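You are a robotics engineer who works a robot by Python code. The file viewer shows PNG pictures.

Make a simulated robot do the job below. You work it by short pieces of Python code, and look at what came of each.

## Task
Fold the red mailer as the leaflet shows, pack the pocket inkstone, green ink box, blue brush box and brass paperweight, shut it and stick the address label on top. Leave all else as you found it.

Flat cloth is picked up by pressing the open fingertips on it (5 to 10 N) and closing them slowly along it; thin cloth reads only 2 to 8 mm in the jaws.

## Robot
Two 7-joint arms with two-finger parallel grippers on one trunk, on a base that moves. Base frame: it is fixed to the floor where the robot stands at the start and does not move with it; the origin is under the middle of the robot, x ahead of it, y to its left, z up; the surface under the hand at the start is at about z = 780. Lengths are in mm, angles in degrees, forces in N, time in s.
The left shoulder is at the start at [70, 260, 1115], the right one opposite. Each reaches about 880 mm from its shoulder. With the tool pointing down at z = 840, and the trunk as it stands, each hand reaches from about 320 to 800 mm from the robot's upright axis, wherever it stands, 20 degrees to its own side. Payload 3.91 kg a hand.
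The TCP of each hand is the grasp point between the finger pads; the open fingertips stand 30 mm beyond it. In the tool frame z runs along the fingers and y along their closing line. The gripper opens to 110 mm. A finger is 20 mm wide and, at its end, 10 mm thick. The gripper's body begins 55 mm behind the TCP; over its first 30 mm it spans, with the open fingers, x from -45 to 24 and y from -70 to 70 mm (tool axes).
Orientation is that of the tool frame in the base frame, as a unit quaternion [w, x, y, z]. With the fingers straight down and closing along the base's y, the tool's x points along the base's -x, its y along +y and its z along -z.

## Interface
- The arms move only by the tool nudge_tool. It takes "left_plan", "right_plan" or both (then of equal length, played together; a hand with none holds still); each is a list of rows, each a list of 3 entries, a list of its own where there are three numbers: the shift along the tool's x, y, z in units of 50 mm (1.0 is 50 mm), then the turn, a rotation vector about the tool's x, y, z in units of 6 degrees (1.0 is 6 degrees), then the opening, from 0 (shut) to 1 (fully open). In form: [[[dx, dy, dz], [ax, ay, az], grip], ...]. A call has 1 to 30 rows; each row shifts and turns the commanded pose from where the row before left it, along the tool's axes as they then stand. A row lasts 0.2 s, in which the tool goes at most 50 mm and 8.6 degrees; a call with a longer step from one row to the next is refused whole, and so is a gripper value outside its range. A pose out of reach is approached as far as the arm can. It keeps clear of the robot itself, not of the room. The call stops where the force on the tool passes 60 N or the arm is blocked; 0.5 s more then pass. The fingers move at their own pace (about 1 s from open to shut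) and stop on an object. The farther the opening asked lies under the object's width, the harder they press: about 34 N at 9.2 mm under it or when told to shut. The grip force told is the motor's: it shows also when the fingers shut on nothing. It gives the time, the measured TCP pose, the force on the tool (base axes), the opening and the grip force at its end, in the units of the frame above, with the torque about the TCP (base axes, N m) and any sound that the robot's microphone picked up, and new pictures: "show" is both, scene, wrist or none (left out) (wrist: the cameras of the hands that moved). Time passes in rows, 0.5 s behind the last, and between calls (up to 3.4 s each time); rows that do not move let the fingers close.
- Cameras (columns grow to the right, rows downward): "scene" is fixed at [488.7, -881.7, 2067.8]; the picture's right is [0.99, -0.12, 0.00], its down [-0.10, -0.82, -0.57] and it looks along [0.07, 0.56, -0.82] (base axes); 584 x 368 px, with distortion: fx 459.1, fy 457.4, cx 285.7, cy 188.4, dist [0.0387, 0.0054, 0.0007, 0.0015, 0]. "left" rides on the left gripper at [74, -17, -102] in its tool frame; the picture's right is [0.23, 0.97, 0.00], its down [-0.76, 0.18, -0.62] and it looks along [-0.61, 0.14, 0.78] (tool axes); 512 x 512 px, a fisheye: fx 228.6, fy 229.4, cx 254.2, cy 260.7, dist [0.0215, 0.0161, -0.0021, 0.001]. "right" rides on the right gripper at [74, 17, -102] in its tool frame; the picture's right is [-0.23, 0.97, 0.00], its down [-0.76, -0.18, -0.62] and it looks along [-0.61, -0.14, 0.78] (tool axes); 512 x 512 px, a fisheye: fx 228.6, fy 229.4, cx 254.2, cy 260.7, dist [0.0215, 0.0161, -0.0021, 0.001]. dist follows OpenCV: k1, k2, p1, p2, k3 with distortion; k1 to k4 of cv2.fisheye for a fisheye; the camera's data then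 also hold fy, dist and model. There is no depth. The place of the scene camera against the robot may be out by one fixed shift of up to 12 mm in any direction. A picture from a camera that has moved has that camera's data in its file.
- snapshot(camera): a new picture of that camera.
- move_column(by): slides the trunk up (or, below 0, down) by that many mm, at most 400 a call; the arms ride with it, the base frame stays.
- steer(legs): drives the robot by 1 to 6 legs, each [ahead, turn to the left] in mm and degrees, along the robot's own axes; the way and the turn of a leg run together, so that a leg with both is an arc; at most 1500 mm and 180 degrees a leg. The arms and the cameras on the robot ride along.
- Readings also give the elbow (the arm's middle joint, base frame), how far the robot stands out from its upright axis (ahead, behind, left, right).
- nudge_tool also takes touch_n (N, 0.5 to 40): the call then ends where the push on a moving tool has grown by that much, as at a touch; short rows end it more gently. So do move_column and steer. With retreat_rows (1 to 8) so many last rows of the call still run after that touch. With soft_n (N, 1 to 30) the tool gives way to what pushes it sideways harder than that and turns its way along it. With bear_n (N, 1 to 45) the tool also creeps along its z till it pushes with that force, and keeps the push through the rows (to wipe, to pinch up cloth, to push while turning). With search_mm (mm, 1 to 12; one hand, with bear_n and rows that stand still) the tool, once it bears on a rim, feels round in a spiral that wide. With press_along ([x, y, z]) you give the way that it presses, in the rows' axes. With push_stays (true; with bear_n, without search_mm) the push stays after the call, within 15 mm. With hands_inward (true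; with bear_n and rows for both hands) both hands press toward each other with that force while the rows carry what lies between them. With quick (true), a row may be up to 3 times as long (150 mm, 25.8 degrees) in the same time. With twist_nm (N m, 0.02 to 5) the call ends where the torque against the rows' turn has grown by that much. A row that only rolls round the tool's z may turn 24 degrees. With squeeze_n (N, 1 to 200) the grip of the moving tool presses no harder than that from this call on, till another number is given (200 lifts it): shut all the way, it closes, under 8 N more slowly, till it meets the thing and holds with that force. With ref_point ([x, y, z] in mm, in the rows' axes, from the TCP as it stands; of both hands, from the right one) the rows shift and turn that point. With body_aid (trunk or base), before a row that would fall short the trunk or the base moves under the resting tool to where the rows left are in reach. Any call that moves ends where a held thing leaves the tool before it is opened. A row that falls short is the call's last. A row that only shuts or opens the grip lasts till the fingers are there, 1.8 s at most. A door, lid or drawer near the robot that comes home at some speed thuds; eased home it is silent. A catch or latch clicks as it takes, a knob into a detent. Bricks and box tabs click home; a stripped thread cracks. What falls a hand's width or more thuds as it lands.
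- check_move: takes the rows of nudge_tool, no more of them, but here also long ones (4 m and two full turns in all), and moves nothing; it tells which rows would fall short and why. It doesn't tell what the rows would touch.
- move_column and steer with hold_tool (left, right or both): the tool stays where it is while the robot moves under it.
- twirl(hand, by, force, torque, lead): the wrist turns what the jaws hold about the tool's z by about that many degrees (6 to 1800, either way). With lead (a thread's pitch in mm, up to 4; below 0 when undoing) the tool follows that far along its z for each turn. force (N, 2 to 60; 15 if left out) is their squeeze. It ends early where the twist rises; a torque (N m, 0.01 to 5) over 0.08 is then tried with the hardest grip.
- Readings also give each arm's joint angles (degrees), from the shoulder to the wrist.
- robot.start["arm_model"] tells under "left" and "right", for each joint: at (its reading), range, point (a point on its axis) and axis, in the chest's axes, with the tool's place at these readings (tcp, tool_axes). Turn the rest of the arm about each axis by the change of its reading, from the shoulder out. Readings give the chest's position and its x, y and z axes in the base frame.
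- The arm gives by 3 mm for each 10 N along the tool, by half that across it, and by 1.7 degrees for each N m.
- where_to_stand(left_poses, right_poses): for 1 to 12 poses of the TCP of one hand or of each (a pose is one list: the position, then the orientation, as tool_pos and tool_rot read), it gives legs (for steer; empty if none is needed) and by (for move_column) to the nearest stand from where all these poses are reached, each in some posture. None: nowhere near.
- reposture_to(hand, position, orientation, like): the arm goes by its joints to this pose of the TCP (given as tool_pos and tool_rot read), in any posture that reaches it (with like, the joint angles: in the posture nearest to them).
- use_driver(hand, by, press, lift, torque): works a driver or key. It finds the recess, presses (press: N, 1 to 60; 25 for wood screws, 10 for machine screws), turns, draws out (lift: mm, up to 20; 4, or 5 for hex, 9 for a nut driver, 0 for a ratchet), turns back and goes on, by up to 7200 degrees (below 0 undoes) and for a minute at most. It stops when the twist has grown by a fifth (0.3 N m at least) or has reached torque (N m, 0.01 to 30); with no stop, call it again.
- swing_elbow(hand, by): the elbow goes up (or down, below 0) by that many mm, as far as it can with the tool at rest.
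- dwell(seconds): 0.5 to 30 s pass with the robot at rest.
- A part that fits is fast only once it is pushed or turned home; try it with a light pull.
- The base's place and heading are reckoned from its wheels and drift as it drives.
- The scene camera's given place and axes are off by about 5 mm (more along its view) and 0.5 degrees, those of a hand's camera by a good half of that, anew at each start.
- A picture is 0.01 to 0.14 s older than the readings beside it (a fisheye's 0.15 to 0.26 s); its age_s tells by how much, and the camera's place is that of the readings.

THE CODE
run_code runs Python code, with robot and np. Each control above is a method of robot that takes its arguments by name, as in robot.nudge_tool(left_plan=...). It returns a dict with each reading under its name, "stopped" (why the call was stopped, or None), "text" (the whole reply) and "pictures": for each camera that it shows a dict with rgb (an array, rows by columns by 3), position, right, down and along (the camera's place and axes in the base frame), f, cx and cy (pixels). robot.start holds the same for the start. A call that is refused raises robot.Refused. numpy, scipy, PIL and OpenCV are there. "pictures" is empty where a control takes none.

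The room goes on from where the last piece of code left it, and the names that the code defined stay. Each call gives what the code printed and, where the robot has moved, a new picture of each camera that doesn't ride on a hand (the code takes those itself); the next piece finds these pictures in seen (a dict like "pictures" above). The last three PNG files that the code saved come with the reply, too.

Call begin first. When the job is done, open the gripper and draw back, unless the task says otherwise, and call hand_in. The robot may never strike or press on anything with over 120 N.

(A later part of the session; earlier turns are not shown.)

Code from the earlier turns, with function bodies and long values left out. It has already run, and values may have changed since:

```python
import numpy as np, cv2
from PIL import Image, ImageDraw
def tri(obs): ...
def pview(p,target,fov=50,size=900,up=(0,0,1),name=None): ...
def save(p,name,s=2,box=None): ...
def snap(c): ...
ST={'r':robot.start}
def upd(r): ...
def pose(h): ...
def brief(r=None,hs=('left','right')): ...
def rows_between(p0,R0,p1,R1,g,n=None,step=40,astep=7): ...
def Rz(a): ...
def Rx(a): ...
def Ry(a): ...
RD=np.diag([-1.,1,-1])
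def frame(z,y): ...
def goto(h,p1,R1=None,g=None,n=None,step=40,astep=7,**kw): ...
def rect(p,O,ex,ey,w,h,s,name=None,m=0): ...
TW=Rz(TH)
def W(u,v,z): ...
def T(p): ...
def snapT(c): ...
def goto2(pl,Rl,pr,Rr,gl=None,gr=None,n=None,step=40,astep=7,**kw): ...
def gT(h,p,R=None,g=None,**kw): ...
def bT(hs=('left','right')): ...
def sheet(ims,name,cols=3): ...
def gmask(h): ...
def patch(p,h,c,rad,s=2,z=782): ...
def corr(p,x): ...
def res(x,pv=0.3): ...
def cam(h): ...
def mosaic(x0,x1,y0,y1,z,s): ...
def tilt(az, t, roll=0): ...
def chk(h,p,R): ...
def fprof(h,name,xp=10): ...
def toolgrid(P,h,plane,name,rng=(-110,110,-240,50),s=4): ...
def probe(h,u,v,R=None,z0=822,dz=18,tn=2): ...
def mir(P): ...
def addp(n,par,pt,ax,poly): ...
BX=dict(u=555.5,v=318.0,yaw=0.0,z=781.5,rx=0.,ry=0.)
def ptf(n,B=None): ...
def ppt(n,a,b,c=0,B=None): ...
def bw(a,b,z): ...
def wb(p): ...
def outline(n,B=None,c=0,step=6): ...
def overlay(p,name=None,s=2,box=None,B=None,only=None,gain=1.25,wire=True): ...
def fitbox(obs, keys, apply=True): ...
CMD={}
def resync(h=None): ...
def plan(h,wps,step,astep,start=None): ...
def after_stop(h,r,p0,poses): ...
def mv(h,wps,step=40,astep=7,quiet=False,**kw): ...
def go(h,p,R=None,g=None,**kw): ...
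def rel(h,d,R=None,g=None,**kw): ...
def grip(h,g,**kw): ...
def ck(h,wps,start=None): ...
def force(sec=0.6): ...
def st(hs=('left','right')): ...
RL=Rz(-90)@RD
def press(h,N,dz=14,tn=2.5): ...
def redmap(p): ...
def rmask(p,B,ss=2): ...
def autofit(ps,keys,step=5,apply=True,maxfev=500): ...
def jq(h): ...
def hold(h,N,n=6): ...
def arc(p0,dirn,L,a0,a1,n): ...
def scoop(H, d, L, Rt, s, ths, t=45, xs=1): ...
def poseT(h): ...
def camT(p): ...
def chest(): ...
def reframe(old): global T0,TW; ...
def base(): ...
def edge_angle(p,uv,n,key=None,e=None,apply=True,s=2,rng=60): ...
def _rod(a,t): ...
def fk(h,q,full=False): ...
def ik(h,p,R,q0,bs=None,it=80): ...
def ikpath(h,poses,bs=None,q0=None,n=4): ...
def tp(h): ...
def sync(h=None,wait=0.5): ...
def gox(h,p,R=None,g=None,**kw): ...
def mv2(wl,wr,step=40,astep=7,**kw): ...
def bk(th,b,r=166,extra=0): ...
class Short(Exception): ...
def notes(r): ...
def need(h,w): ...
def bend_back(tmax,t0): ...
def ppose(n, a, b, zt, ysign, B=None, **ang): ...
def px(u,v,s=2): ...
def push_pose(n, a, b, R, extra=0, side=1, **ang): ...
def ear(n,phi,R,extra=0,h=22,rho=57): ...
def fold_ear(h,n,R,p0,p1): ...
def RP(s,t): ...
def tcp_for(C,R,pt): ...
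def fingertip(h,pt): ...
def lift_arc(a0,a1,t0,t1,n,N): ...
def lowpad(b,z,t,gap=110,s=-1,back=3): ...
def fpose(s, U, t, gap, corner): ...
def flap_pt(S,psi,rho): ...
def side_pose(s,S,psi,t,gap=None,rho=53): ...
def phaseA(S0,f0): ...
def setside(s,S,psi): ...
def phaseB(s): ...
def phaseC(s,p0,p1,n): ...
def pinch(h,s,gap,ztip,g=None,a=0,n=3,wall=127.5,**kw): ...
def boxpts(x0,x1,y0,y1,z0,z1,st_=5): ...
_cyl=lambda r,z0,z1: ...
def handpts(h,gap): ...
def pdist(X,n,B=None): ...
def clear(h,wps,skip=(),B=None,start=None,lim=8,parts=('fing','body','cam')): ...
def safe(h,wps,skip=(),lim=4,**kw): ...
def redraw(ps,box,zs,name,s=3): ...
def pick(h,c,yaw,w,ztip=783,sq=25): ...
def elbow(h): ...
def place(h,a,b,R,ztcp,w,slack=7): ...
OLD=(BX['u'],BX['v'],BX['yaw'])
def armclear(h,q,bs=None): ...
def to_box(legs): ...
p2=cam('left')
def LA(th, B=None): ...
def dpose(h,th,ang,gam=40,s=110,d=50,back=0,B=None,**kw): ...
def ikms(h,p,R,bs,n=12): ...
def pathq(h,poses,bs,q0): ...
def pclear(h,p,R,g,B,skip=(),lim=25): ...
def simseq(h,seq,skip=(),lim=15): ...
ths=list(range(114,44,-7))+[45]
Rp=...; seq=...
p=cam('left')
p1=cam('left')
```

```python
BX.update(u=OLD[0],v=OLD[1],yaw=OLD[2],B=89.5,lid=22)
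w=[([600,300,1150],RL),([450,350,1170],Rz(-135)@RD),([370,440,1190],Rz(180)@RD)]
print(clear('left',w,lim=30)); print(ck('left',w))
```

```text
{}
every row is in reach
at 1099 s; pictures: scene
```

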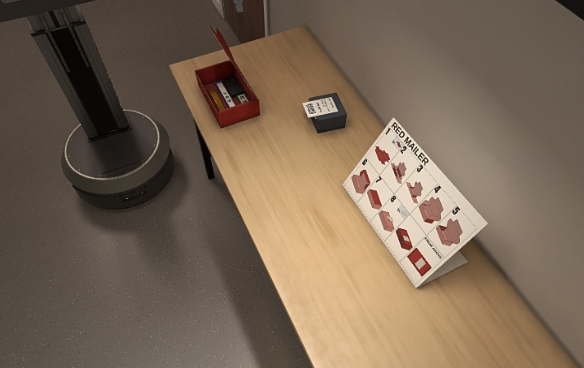

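```python
mv('left',w,step=30); sync('left'); st()
sq=[(68,0),(72,15),(77,30),(80,45),(80,60),(80,78),(80,95),(70,95),(60,95),(52,95),(45,95)]
for bs in [(-80,296,1000,0),(-120,296,1000,0),(-160,296,1000,0),(-120,296,930,0),(-120,296,1060,0)]:
    o=pathq('left',[dpose('left',68,0,gam=27,s=112,d=52,back=80)]+[dpose('left',*x,gam=27,s=112,d=52) for x in sq]+[dpose('left',45,95,gam=27,s=112,d=52,back=70)],bs,[112,41,-106,96,-41,22,-119]); print(bs,[x[:2] for x in o],o[1][2:],o[-2][2:])
for h in ['left','right']:
    print(simseq(h,[(*dpose(h,*x,gam=27,s=112,d=52),3,dict(BX,lid=LA(x[0]),dL=x[1],dR=x[1])) for x in sq],skip=[('fing','dL'),('fing','dR')],lim=25))
```

```text
left [ 367.9  439.9 1187.1] err [-1.1  1.1 -1.5] [ 0.  -0.2 -0.1] F [ 0.1 -0.2 -0. ] gap 0.0 gf 26.4 J [ 150   50 -126  139  -72   33   83]
  right [-242.8  458.3 1233.2] err [-0.5  0.2 -0.1] [0. 0. 0.] F [ 0.1 -0.1 -0.1] gap 0.2 gf 0.2 J [ 151   44 -116  138  -70   42   92]
(-80, 296, 1000, 0) [(0, 30), (0, 33), (0, 33), (0, 32), (0, 31), (0, 29), (0, 25), (0, 22), (0, 21), (0, 19), (0, 14), (0, 7), (0, 2)] ([121, 29, -112, 81, -51, 26, -121], [291, 716, 1167]) ([128, -9, -138, 123, -77, -48, 56], [294, 477, 1212])
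(-120, 296, 1000, 0) [(0, 30), (0, 33), (0, 33), (0, 32), (0, 31), (0, 29), (0, 26), (0, 22), (0, 22), (0, 20), (0, 17), (0, 11), (0, 7)] ([119, 24, -114, 68, -50, 32, -126], [269, 682, 1162]) ([123, 0, -132, 115, -73, -51, 37], [278, 533, 1189])
(-160, 296, 1000, 0) [(0, 25), (0, 28), (0, 33), (0, 32), (0, 31), (0, 29), (0, 26), (0, 22), (0, 23), (0, 22), (0, 20), (0, 16), (0, 10)] ([117, 16, -119, 52, -49, 40, -131], [248, 637, 1153]) ([116, 8, -123, 106, -68, -54, 16], [257, 583, 1151])
(-120, 296, 930, 0) [(0, 24), (0, 28), (0, 31), (0, 30), (0, 29), (0, 27), (0, 24), (0, 21), (0, 22), (0, 21), (0, 19), (0, 15), (0, 13)] ([126, 19, -119, 60, -52, 42, -127], [256, 655, 1131]) ([132, 4, -128, 115, -69, -43, 28], [246, 558, 1167])
(-120, 296, 1060, 0) [(0, 33), (0, 35), (0, 35), (0, 34), (0, 33), (0, 31), (0, 27), (0, 23), (0, 22), (0, 19), (0, 15), (0, 7), (0, 0)] ([113, 26, -112, 72, -48, 25, -127], [280, 696, 1185]) ([115, -3, -135, 112, -77, -57, 43], [301, 516, 1198])
{('cam', 'tuck'): (21.6, 6), ('fing', 'SL'): (20.8, 10), ('fing', 'spL'): (20.6, 10), ('fing', 'IL'): (20.8, 10), ('body', 'F'): (24.3, 10)}
{('cam', 'tuck'): (21.6, 6), ('fing', 'SR'): (20.8, 10), ('fing', 'spR'): (20.6, 10), ('fing', 'IR'): (20.8, 10), ('body', 'F'): (24.3, 10)}
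at 1103 s; pictures: scene
```

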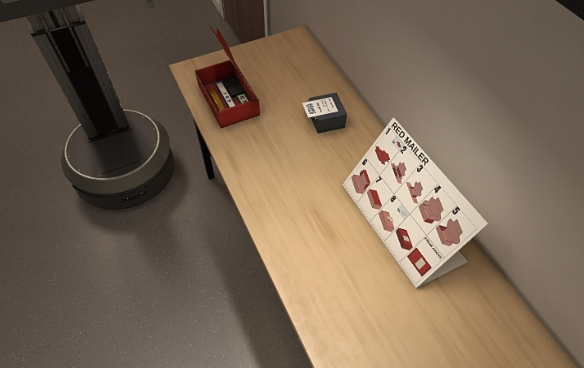

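```python
b=base(); d=np.array([-125,296])-b[:2]; az=np.degrees(np.arctan2(d[1],d[0]))
r=upd(robot.steer(legs=[[0,float(az-b[3])],[float(np.linalg.norm(d)),0],[0,float(-az)]])); print(r['stopped'],base()); resync(); sync(); st()
r=upd(robot.move_column(by=float(980-base()[2]))); print(r['stopped'],base()); resync(); sync(); st()
```

```text
None [-130.4  289.  1270.3    0.5]
  left [ 219.8  623.2 1187.8] err [ 1.4  1.1 -0.2] [0.  0.  0.1] F [-0.1 -0.2  0.4] gap 0.0 gf 26.2 J [ 150   50 -126  139  -72   33   83]
  right [ 216.4   12.4 1232.6] err [ 1.   0.3 -1.1] [-0.1  0.1  0.1] F [-0.1  0.1 -0.1] gap 0.2 gf 0.0 J [ 151   44 -116  138  -70   42   92]
None [-129.6  290.1  980.8    0.4]
  left [220.  624.1 897.4] err [ 0.9  2.3 -1.8] [ 0.  -0.   0.1] F [0.  0.1 0. ] gap 0.0 gf 26.1 J [ 150   50 -126  139  -72   33   83]
  right [217.5  11.1 942.7] err [ 1.1 -1.1  0.2] [-0.1  0.1  0.1] F [ 0.2 -0.3  0.3] gap 0.2 gf 0.0 J [ 151   44 -116  138  -71   42   92]
at 1117 s; pictures: scene
```

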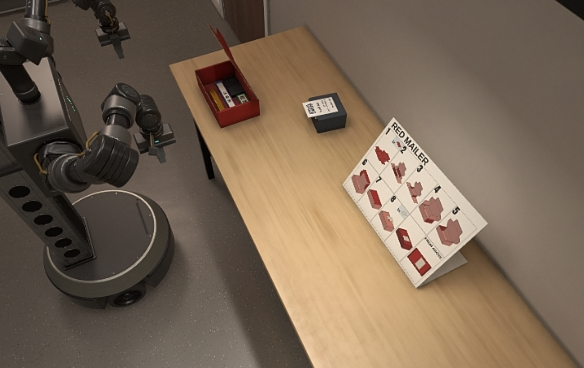

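```python
wl=[([300,580,960],tilt(0,0,-45) if False else Rz(-135)@RD),([400,520,990],tilt(-20,25))]
print(np.round(CMD['left'][1],2),np.round(CMD['right'][1],2))
wl=[([300,580,960],Rz(-135)@RD),([410,520,990],tilt(-20,25))]
wr=[([300,12,960],Rz(135)@RD),([410,72,990],tilt(20,25))]
for h,w in (('left',wl),('right',wr)): print(clear(h,w,lim=40),ck(h,w))
```

```text
[[-0.03  1.   -0.  ]
 [ 1.    0.03 -0.  ]
 [-0.   -0.   -1.  ]] [[ 0. -1. -0.]
 [-1. -0. -0.]
 [ 0.  0. -1.]]
{} every row is in reach
{} every row is in reach
at 1117 s; pictures: scene
```

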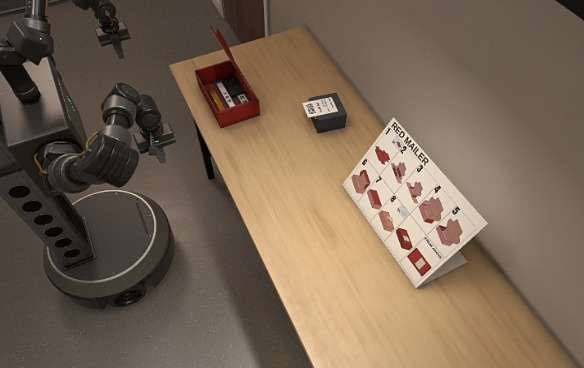

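```python
mv2(wl,wr,step=30); sync(); st()
pl=cam('left'); pr=cam('right')
autofit([pl,pr],['u','v','yaw'],step=10); autofit([pl,pr],['u','v','yaw','lid','B'],step=2)
overlay(pl,'l.png'); overlay(pr,'r.png')
```

```text
sync left [-0.3  3.5 -1.5]
  left [409.3 524.4 989. ] err [-0.3  0.9  0.5] [-0.   0.1  0.1] F [ 0.3 -0.1  0. ] gap 0.0 gf 26.4 J [ 145   34 -124  110  -58   21  -33]
  right [410.2  72.6 989.3] err [-0.2  0.4 -1.8] [-0.   0.1 -0.1] F [ 0.1 -0.   0.1] gap 0.2 gf 0.1 J [ 144   33 -121  111  -60   21  -31]
fit {'u': 540.7, 'v': 308.9, 'yaw': -0.1} cost 6828 -> 2747
fit {'u': 541.4, 'v': 308.5, 'yaw': -0.1, 'lid': 23.0, 'B': 89.9} cost 2747 -> 2302
at 1122 s; pictures: scene, l.png, r.png
```

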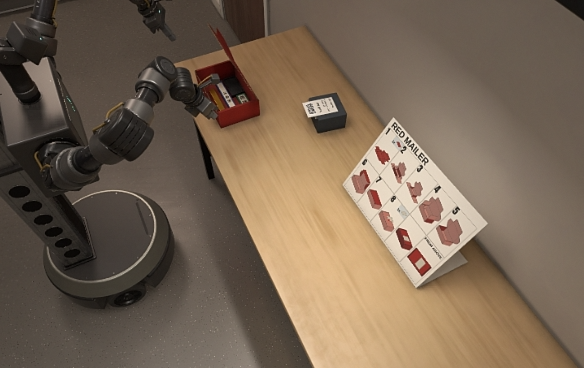

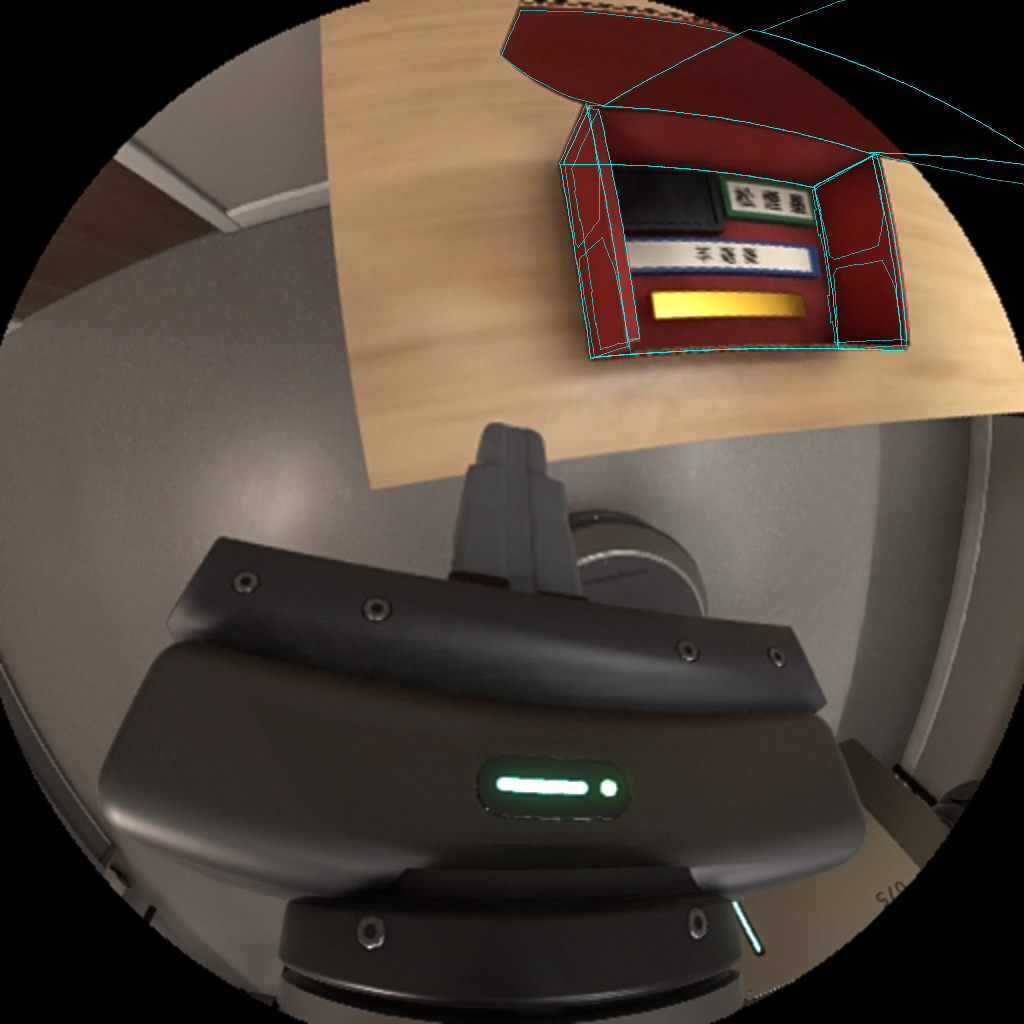

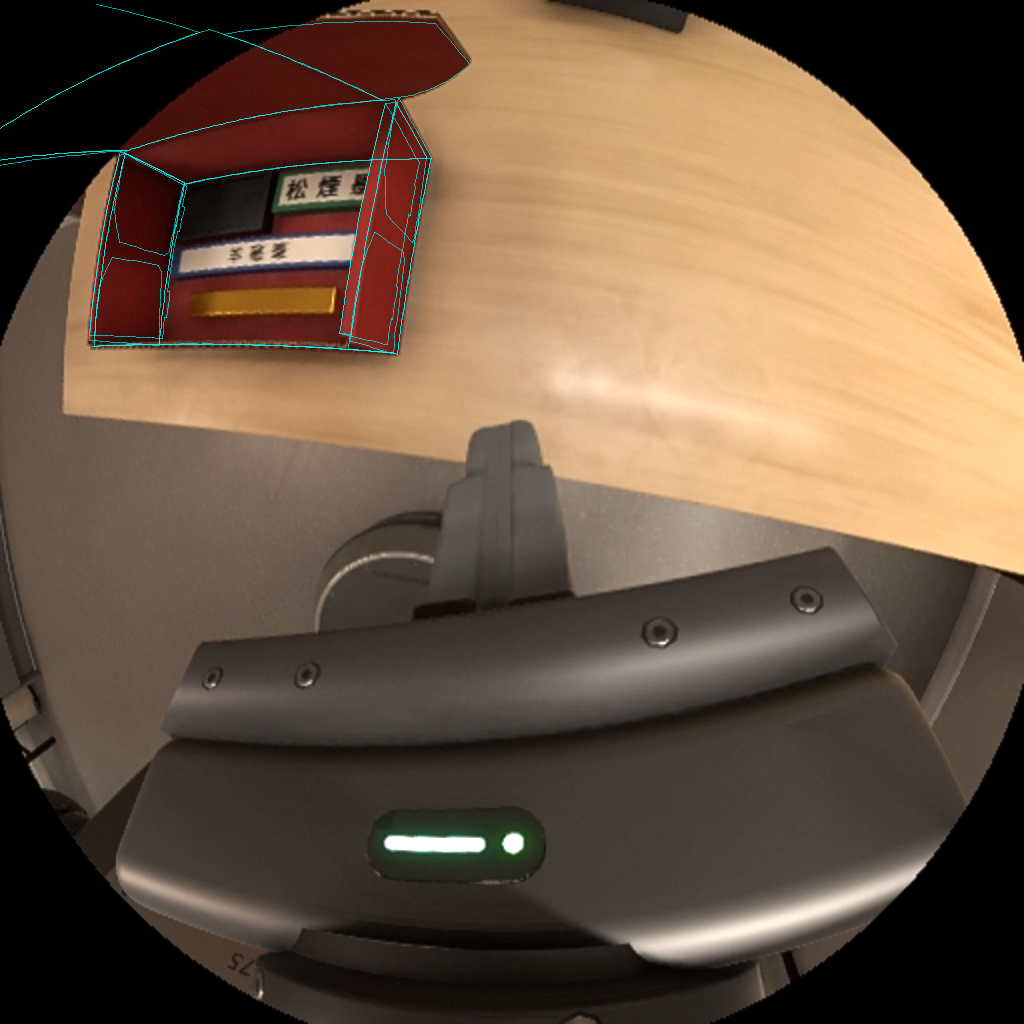

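```python
reframe(OLD); sync(wait=0); print(base())
def TH_(): return 180-BX['B']-BX['lid']
DP=lambda h,th,an,back=0,**k: dpose(h,th,an,gam=27,s=112,d=52,back=back,**k)
th=TH_()
W={}
for h,n,sg in (('left','dL',1),('right','dR',-1)):
    p,R=DP(h,th,BX[n],back=75); W[h]=[([470,296+sg*245,1030],tilt(-sg*45,28),0.3),(p,R,0.3)]
    print(clear(h,W[h],lim=30),ck(h,W[h]))
mv2(W['left'],W['right'],step=25); sync(); st()
pl=cam('left'); pr=cam('right'); overlay(pl,'l.png'); overlay(pr,'r.png')
```

```text
[-122.8  278.9  981.1    0.4]
{('fing', 'dL'): (28.8, 22)} every row is in reach
{('fing', 'dR'): (28.9, 21)} every row is in reach
sync right [-1.8 -2.8 -0.7]
  left [ 570.2  495.6 1031.6] err [-2.3 -0.6 -0.5] [ 0.1 -0.1  0.1] F [-0.3  0.1  0. ] gap 32.8 gf 0.1 J [ 131   21 -132   61  -43   52 -132]
  right [ 556.    93.5 1025. ] err [ 0.7  0.8 -1.5] [ 0. -0. -0.] F [ 0.   0.3 -0.1] gap 32.9 gf 0.0 J [ 133   25 -127   74  -41   40 -117]
at 1126 s; pictures: scene, l.png, r.png
```

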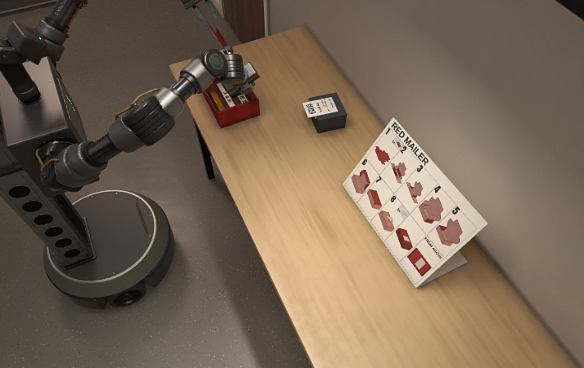

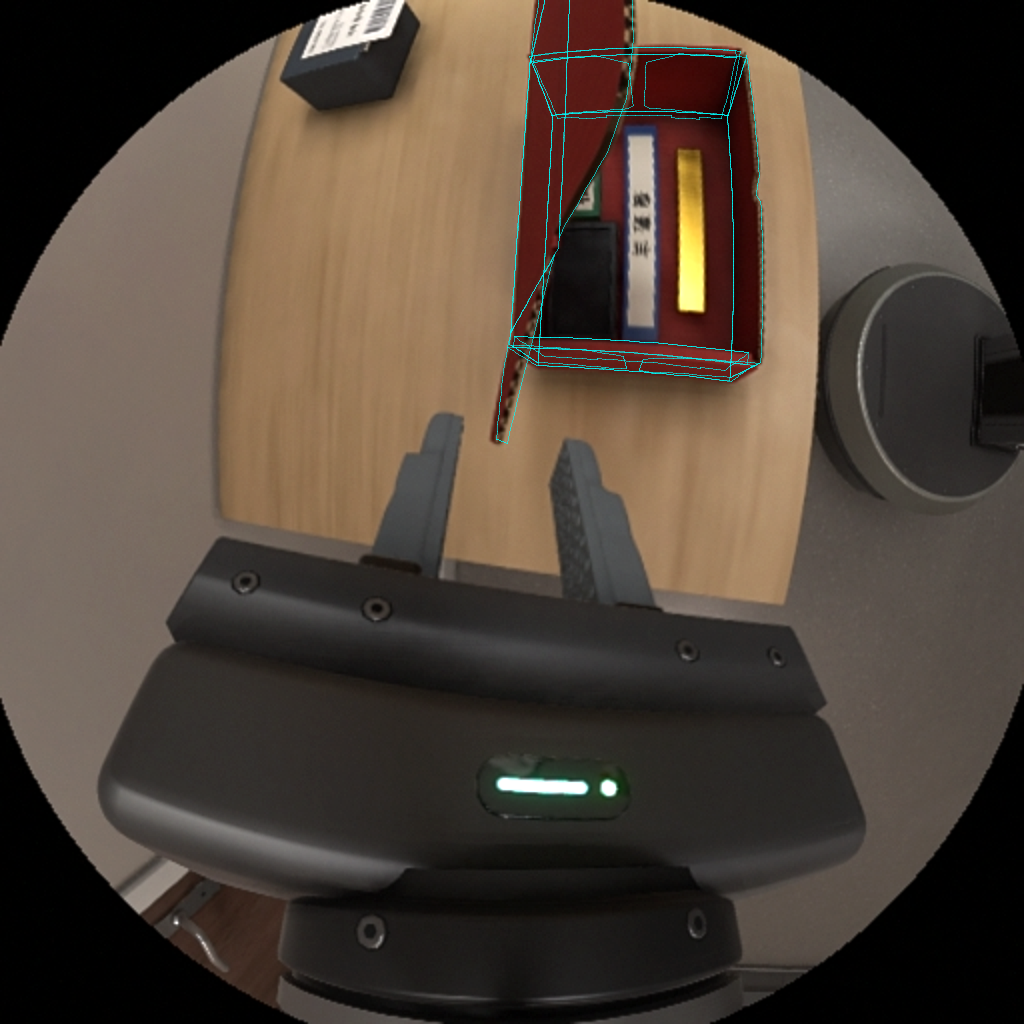

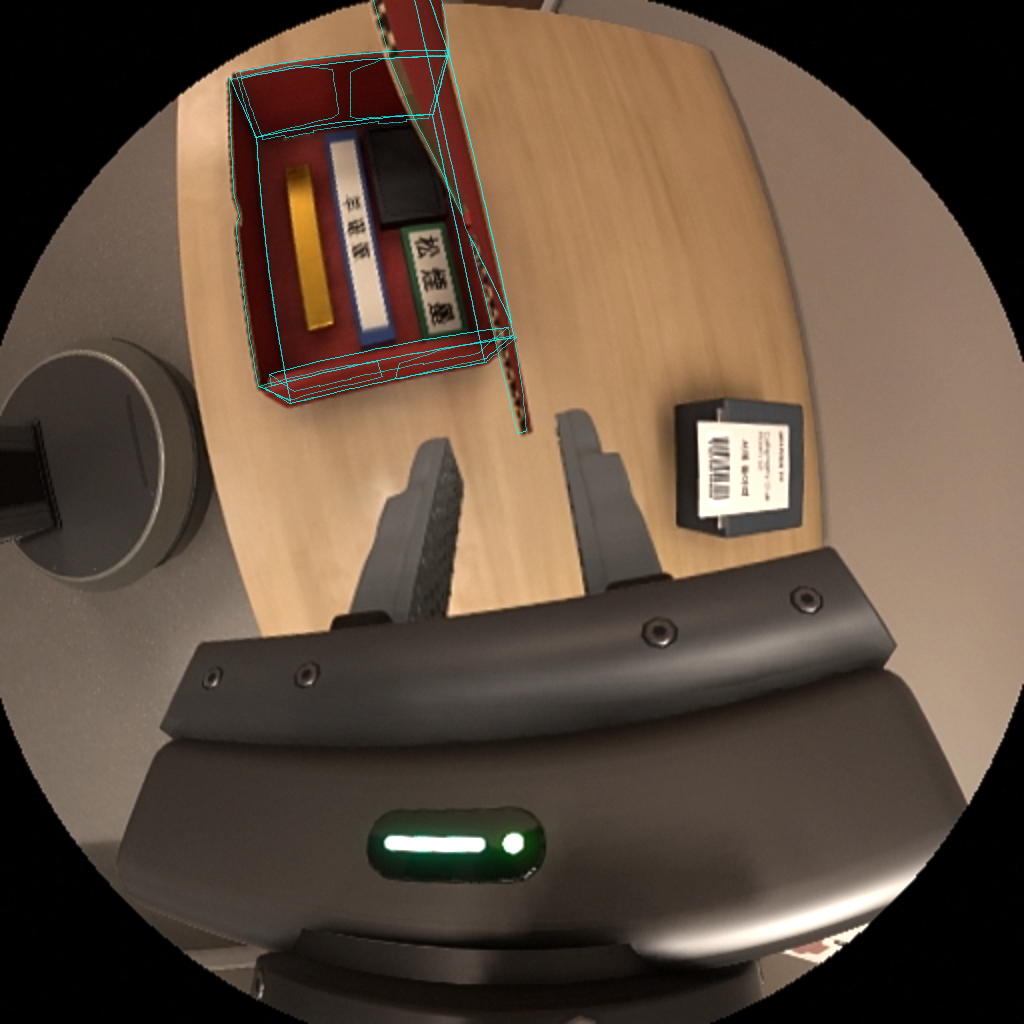

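```python
th0=TH_(); A0={'left':BX['dL'],'right':BX['dR']}
mv2([DP('left',th0,A0['left'],back=25)],[DP('right',th0,A0['right'],back=25)],step=12); sync()
mv2([DP('left',th0,A0['left'])],[DP('right',th0,A0['right'])],step=8); sync()
mv2([DP('left',th0,A0['left'])],[DP('right',th0,A0['right'])],step=8); st()
def fold_seq(h,pts,n):
    out=[]
    for (t0,a0),(t1,a1),k in zip(pts[:-1],pts[1:],n):
        for f in np.arange(1,k+1)/k: out.append((*DP(h,t0+(t1-t0)*f,a0+(a1-a0)*f),0,1))
    return out
Lr,_=plan('left',fold_seq('left',[(th0,A0['left']),(80,50),(80,95),(45,95)],[10,8,8]),40,8)
Rr,_=plan('right',fold_seq('right',[(th0,A0['right']),(80,50),(80,95),(45,95)],[10,8,8]),40,8)
print(len(Lr),len(Rr)); print(robot.check_move(left_plan=Lr,right_plan=Rr)['text'][:600])
pl=cam('left'); pr=cam('right'); overlay(pl,'l.png'); overlay(pr,'r.png')
```

```text
sync left [-2.8 -2.4  1. ]
  left [591.4 460.7 966.3] err [ 0.1 -1.2 -2.2] [ 0.1  0.4 -0.4] F [ 1.  -0.5  0.4] gap 32.8 gf 0.2 J [ 124   19 -129   62  -39   46 -130]
  right [584.  128.7 964.9] err [ 0.8 -0.8 -0.8] [-0.5  0.2 -0.1] F [ 0.6  0.6 -0.2] gap 32.9 gf 0.1 J [ 125   20 -126   71  -38   35 -116]
26 26
every row is in reach
at 1130 s; pictures: scene, l.png, r.png
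```

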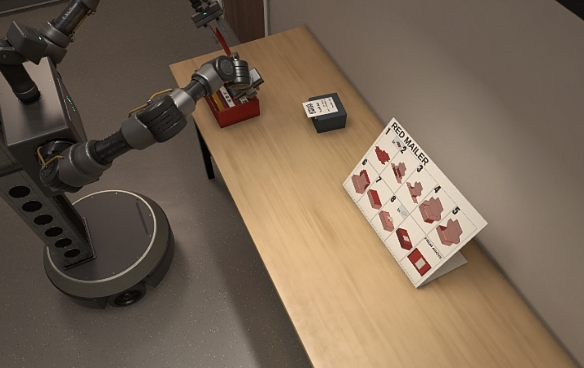

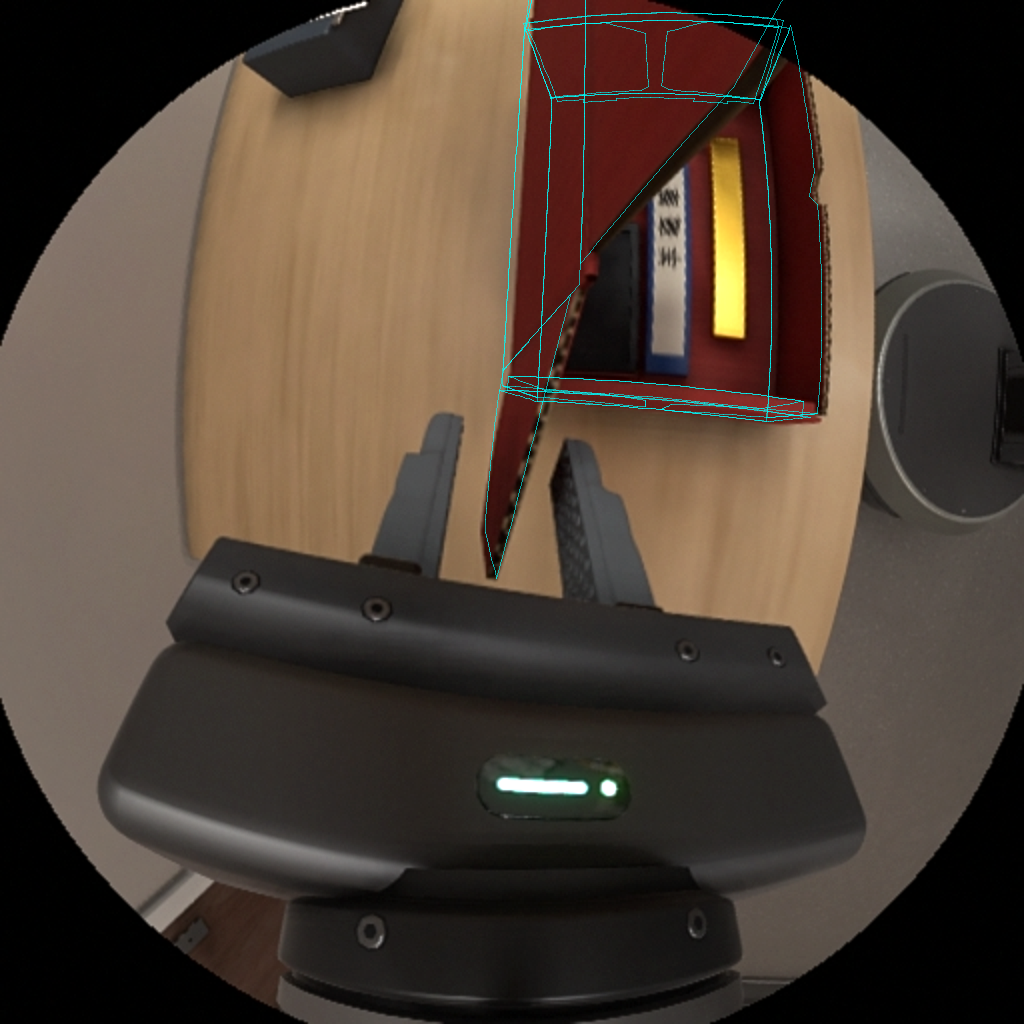

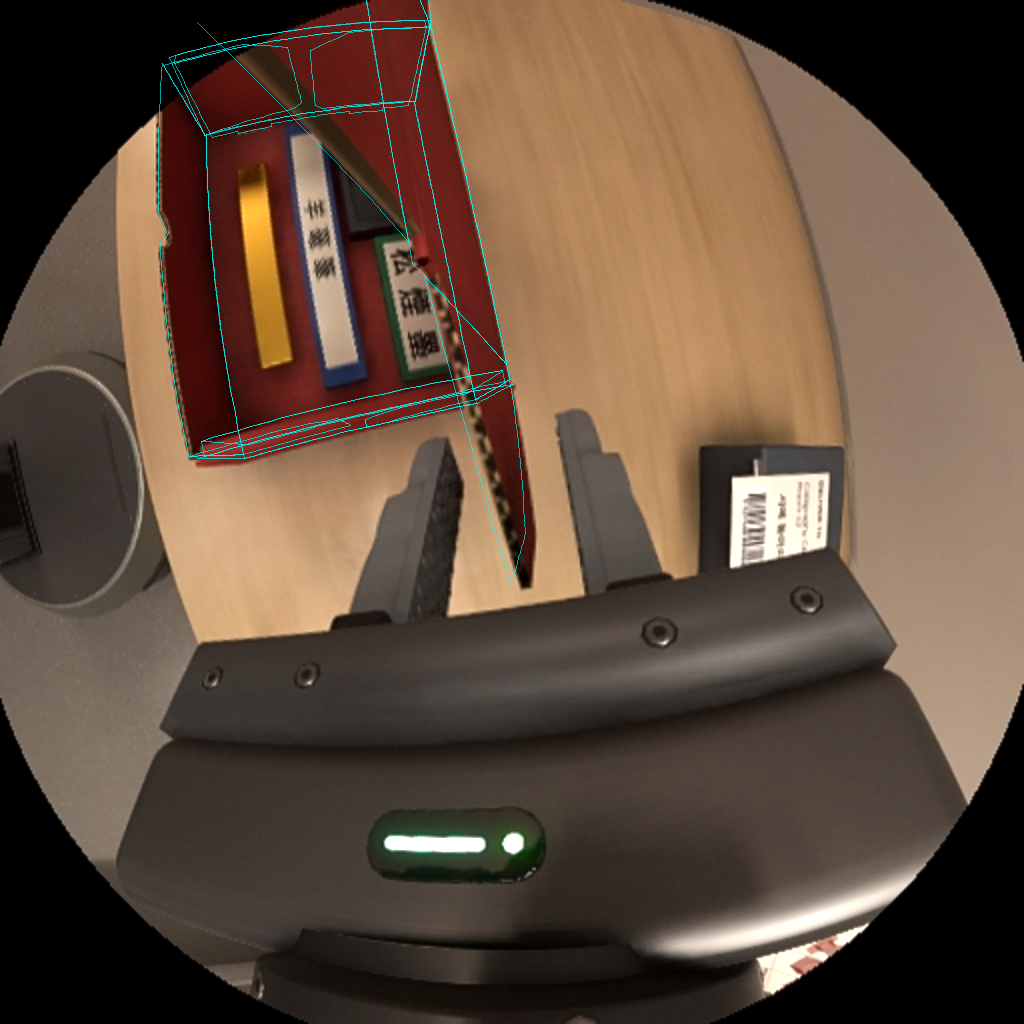

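```python
mv2([(*CMD['left'],0.08,4)],[(*CMD['right'],0.08,4)],squeeze_n=12)
mv2([(*CMD['left'],0,6)],[(*CMD['right'],0,6)],squeeze_n=12); force(); st()
def two(pl_,pr_,n):
    r=mv2(fold_seq('left',pl_,n),fold_seq('right',pr_,n)); F=force(0.7)
    BX.update(lid=LA(pl_[-1][0]),dL=pl_[-1][1],dR=pr_[-1][1])
    print(pl_[-1],pr_[-1],'F',np.round(F['left'],1),np.round(F['right'],1),'M',np.round(TW.T@ST['r']['left_moment'],2),np.round(TW.T@ST['r']['right_moment'],2),'gap',ST['r']['left_finger_gap'],ST['r']['right_finger_gap'])
two([(th0,A0['left']),(73,20)],[(th0,A0['right']),(73,25)],[8])
two([(73,20),(78,50)],[(73,25),(78,50)],[8])
pl=cam('left'); pr=cam('right'); overlay(pl,'l.png'); overlay(pr,'r.png')
```

```text
left [591.8 460.7 966.2] err [ 0.6 -1.1 -2.3] [ 0.1  0.3 -0.5] F [-0.3  0.5 -0.2] gap 2.7 gf 14.0 J [ 124   19 -129   62  -39   46 -130]
  right [584.5 130.3 963.9] err [ 1.3  0.9 -1.8] [-0.1 -0.   0.5] F [-0.2 -1.   0.2] gap 2.6 gf 14.5 J [ 125   21 -126   71  -37   36 -116]
(73, 20) (73, 25) F [0.6 3.3 0.2] [-0.3 -3.4 -0.1] M [0.02 0.03 0.03] [0.1  0.01 0.15] gap 2.7 2.6
(78, 50) (78, 50) F [1.7 5.6 1.2] [-0.9 -4.  -0. ] M [0.03 0.02 0.15] [-0.03 -0.02 -0.01] gap 2.7 2.6
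at 1141 s; pictures: scene, l.png, r.png
```

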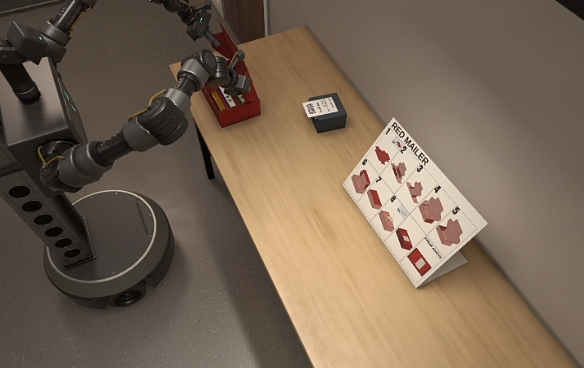

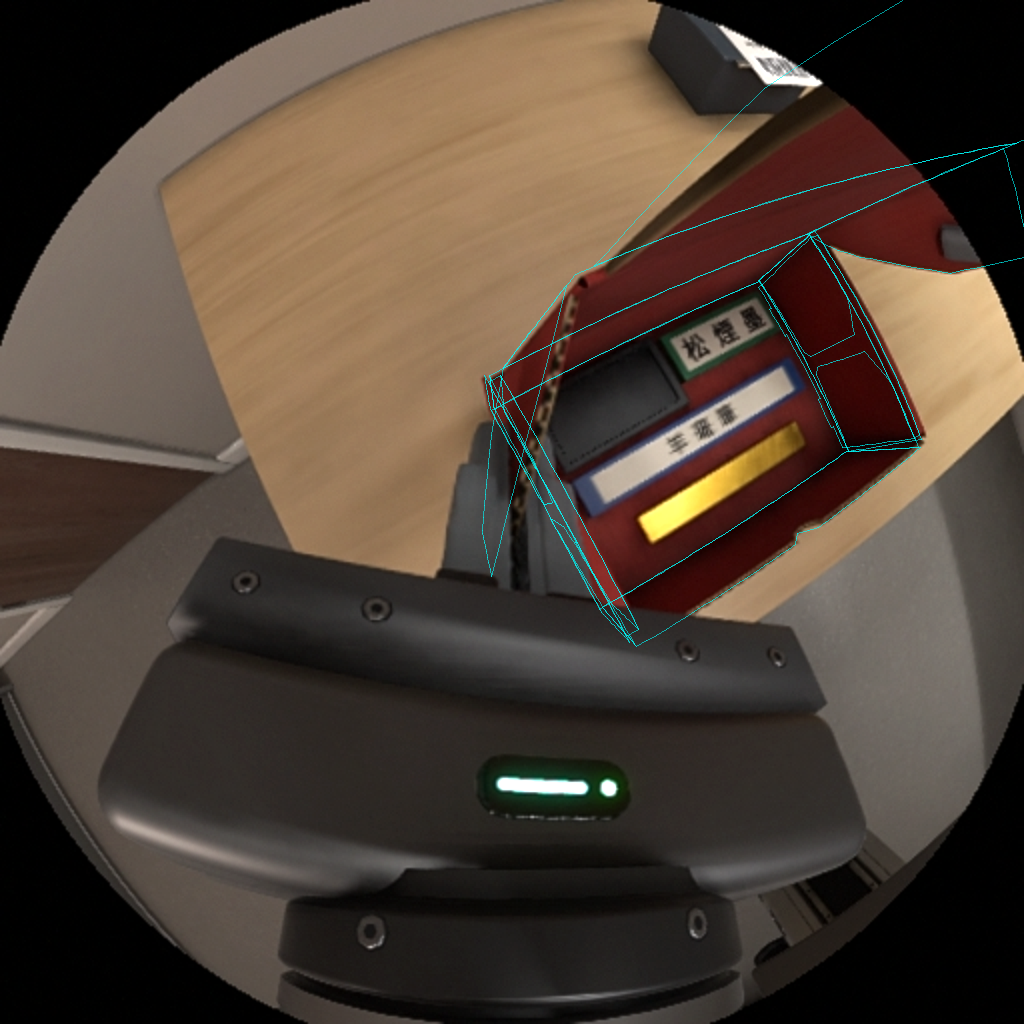

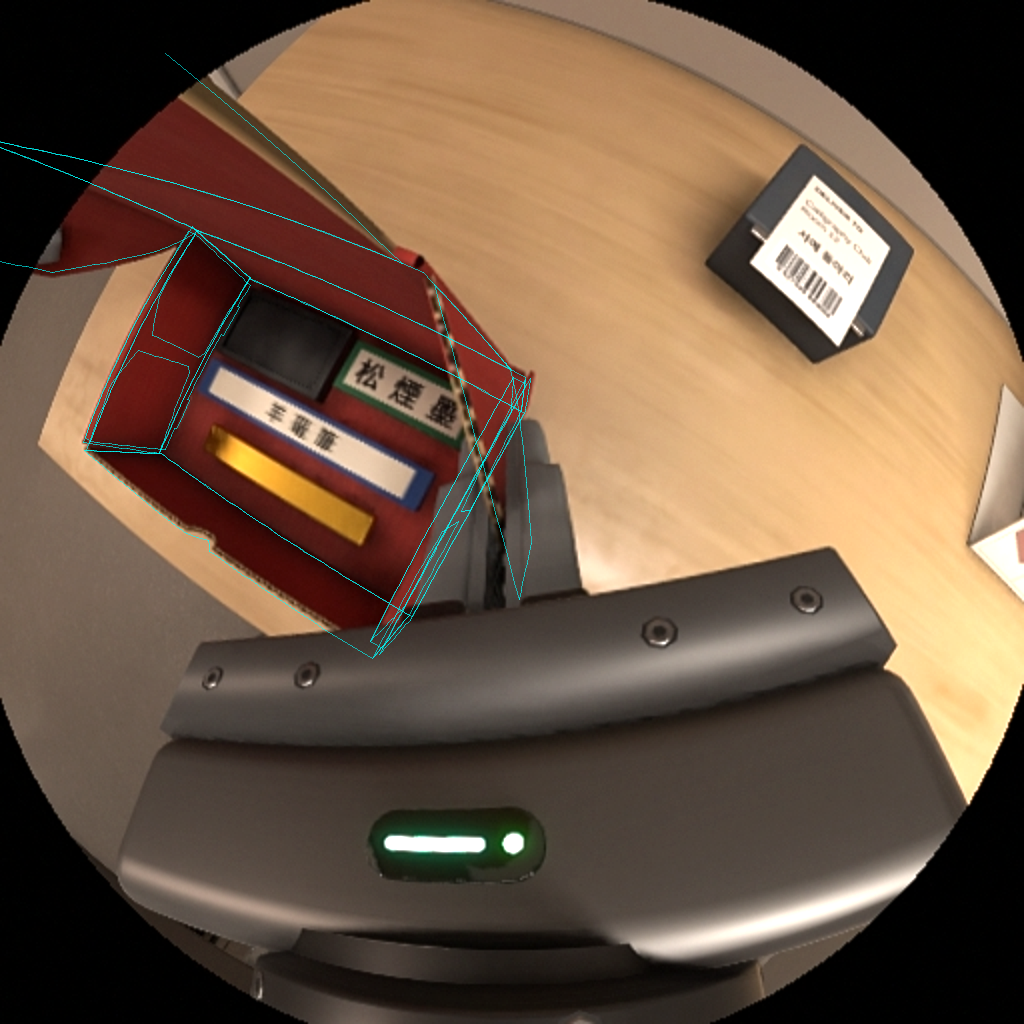

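```python
two([(78,50),(80,75)],[(78,50),(80,75)],[7])
two([(80,75),(80,95)],[(80,75),(80,95)],[7]); st()
pl=cam('left'); pr=cam('right'); overlay(pl,'l.png',wire=False); overlay(pr,'r.png',wire=False)
im=Image.new('RGB',(1400,700))
overlay(pl,'t.png',s=4,box=(200,100,375,275)); im.paste(Image.open('t.png').convert('RGB').resize((700,700)),(0,0))
overlay(pr,'t.png',s=4,box=(130,100,305,275)); im.paste(Image.open('t.png').convert('RGB').resize((700,700)),(700,0))
import os; os.remove('t.png'); im.save('z.png')
```

```text
(80, 75) (80, 75) F [1.7 4.3 0.7] [-0.3 -4.1 -0.2] M [ 0.08 -0.01  0.15] [-0.06 -0.04 -0.07] gap 2.7 2.6
(80, 95) (80, 95) F [1.4 4.2 1.7] [-0.4 -3.5 -0.1] M [-0.01  0.02  0.07] [-0.1  -0.03 -0.11] gap 2.7 2.6
  left [556.5 406.3 963.2] err [-0.9  0.3 -0.6] [-0.2 -0.2  0.2] F [1.4 4.2 1.7] gap 2.7 gf 13.8 J [ 123   12 -109   81  -72   -1  -16]
  right [558.6 186.7 963.7] err [ 2.   0.7 -0.1] [ 0.  -0.1 -0.3] F [-0.4 -3.5 -0.1] gap 2.6 gf 14.2 J [ 124    7 -111   78  -71    1  -13]
at 1146 s; pictures: scene, l.png, r.png, z.png
```

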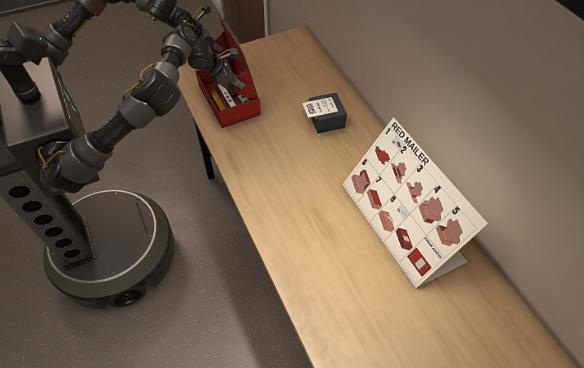

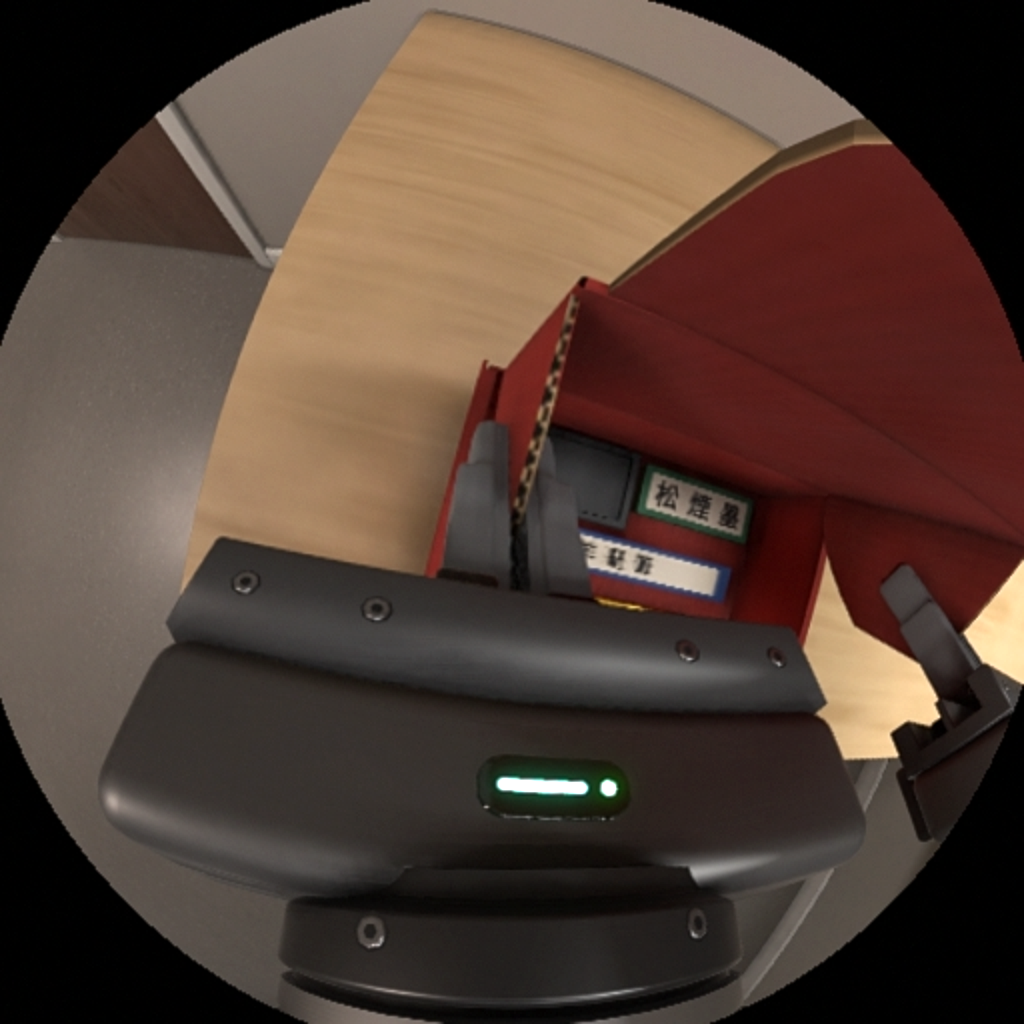

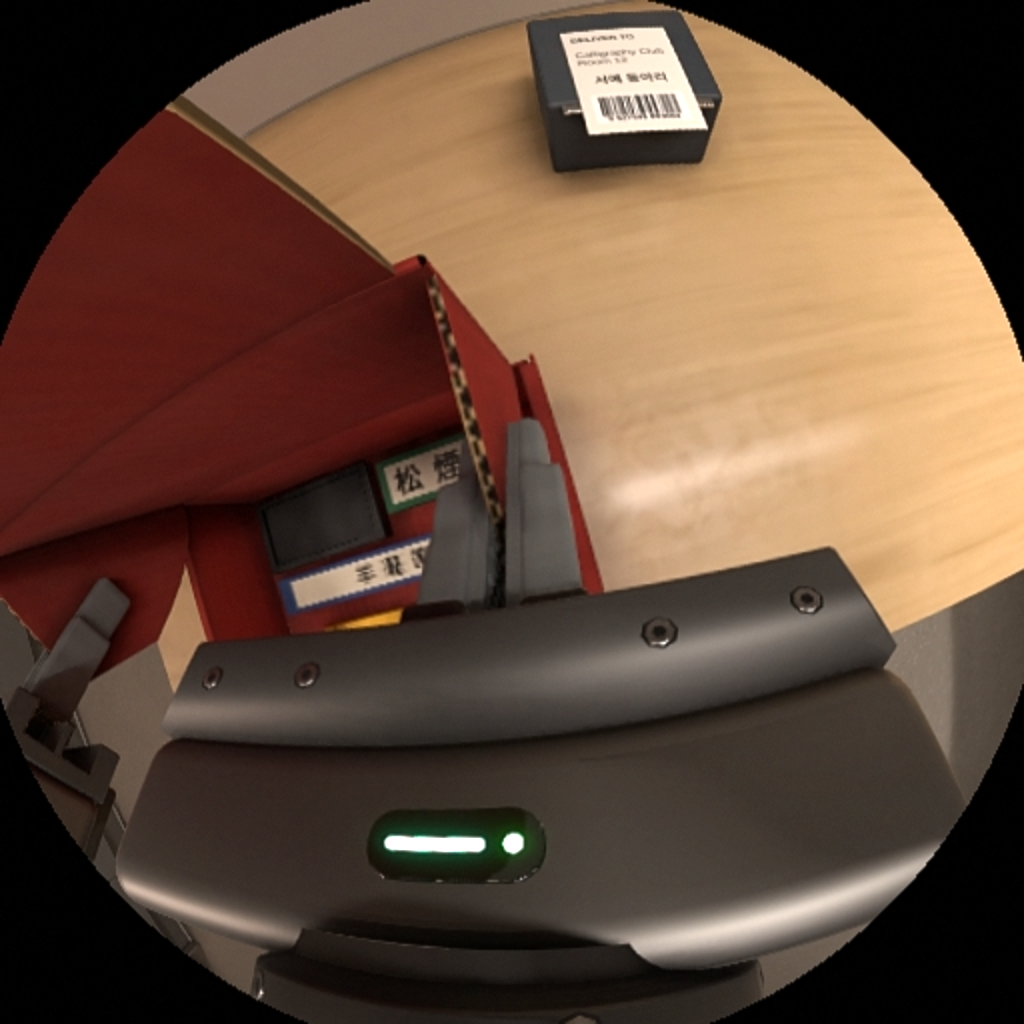

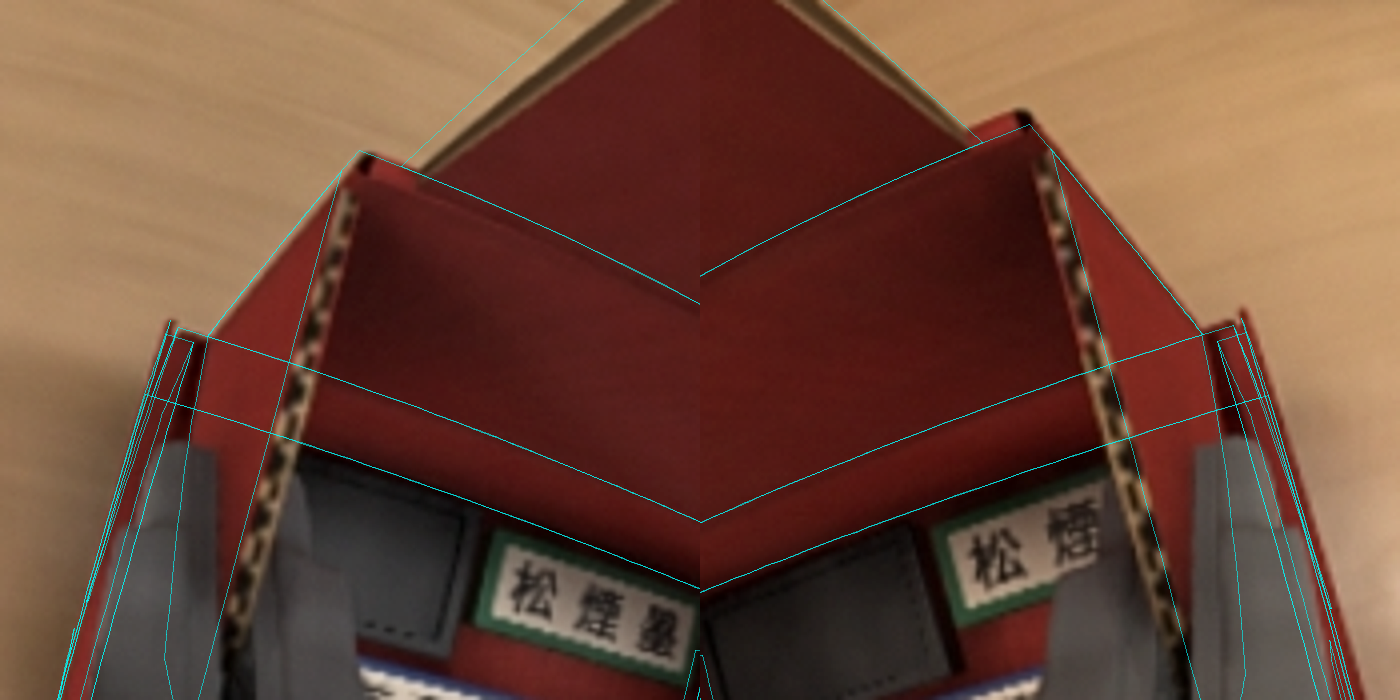

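```python
two([(80,95),(68,95)],[(80,95),(68,95)],[6])
two([(68,95),(57,95)],[(68,95),(57,95)],[6])
two([(57,95),(46,94)],[(57,95),(46,94)],[6]); st()
pl=cam('left'); pr=cam('right'); overlay(pl,'l.png',wire=False); overlay(pr,'r.png',wire=False)
```

```text
(68, 95) (68, 95) F [1.9 4.  0.1] [-0.2 -4.  -0.2] M [0.08 0.03 0.2 ] [ 0.07  0.01 -0.11] gap 2.7 2.6
(57, 95) (57, 95) F [1.5 3.3 0.2] [ 0.1 -4.2 -0.1] M [0.1  0.12 0.25] [ 0.02  0.09 -0.16] gap 2.7 2.6
(46, 94) (46, 94) F [3.  5.6 1.2] [-1.2 -4.6  0.1] M [0.02 0.21 0.32] [ 0.15 -0.03 -0.07] gap 2.7 2.6
  left [512.7 405.7 907.4] err [-0.1 -1.4  0.4] [-0.   0.3  0.6] F [3.  5.6 1.2] gap 2.7 gf 13.5 J [ 121    9 -123  115  -75  -50   25]
  right [513.  185.9 905.9] err [ 1.1  0.6 -1.1] [ 0.2 -0.1 -0.3] F [-1.2 -4.6  0.1] gap 2.6 gf 13.9 J [ 123    2 -125  112  -76  -47   31]
at 1153 s; pictures: scene, l.png, r.png
```

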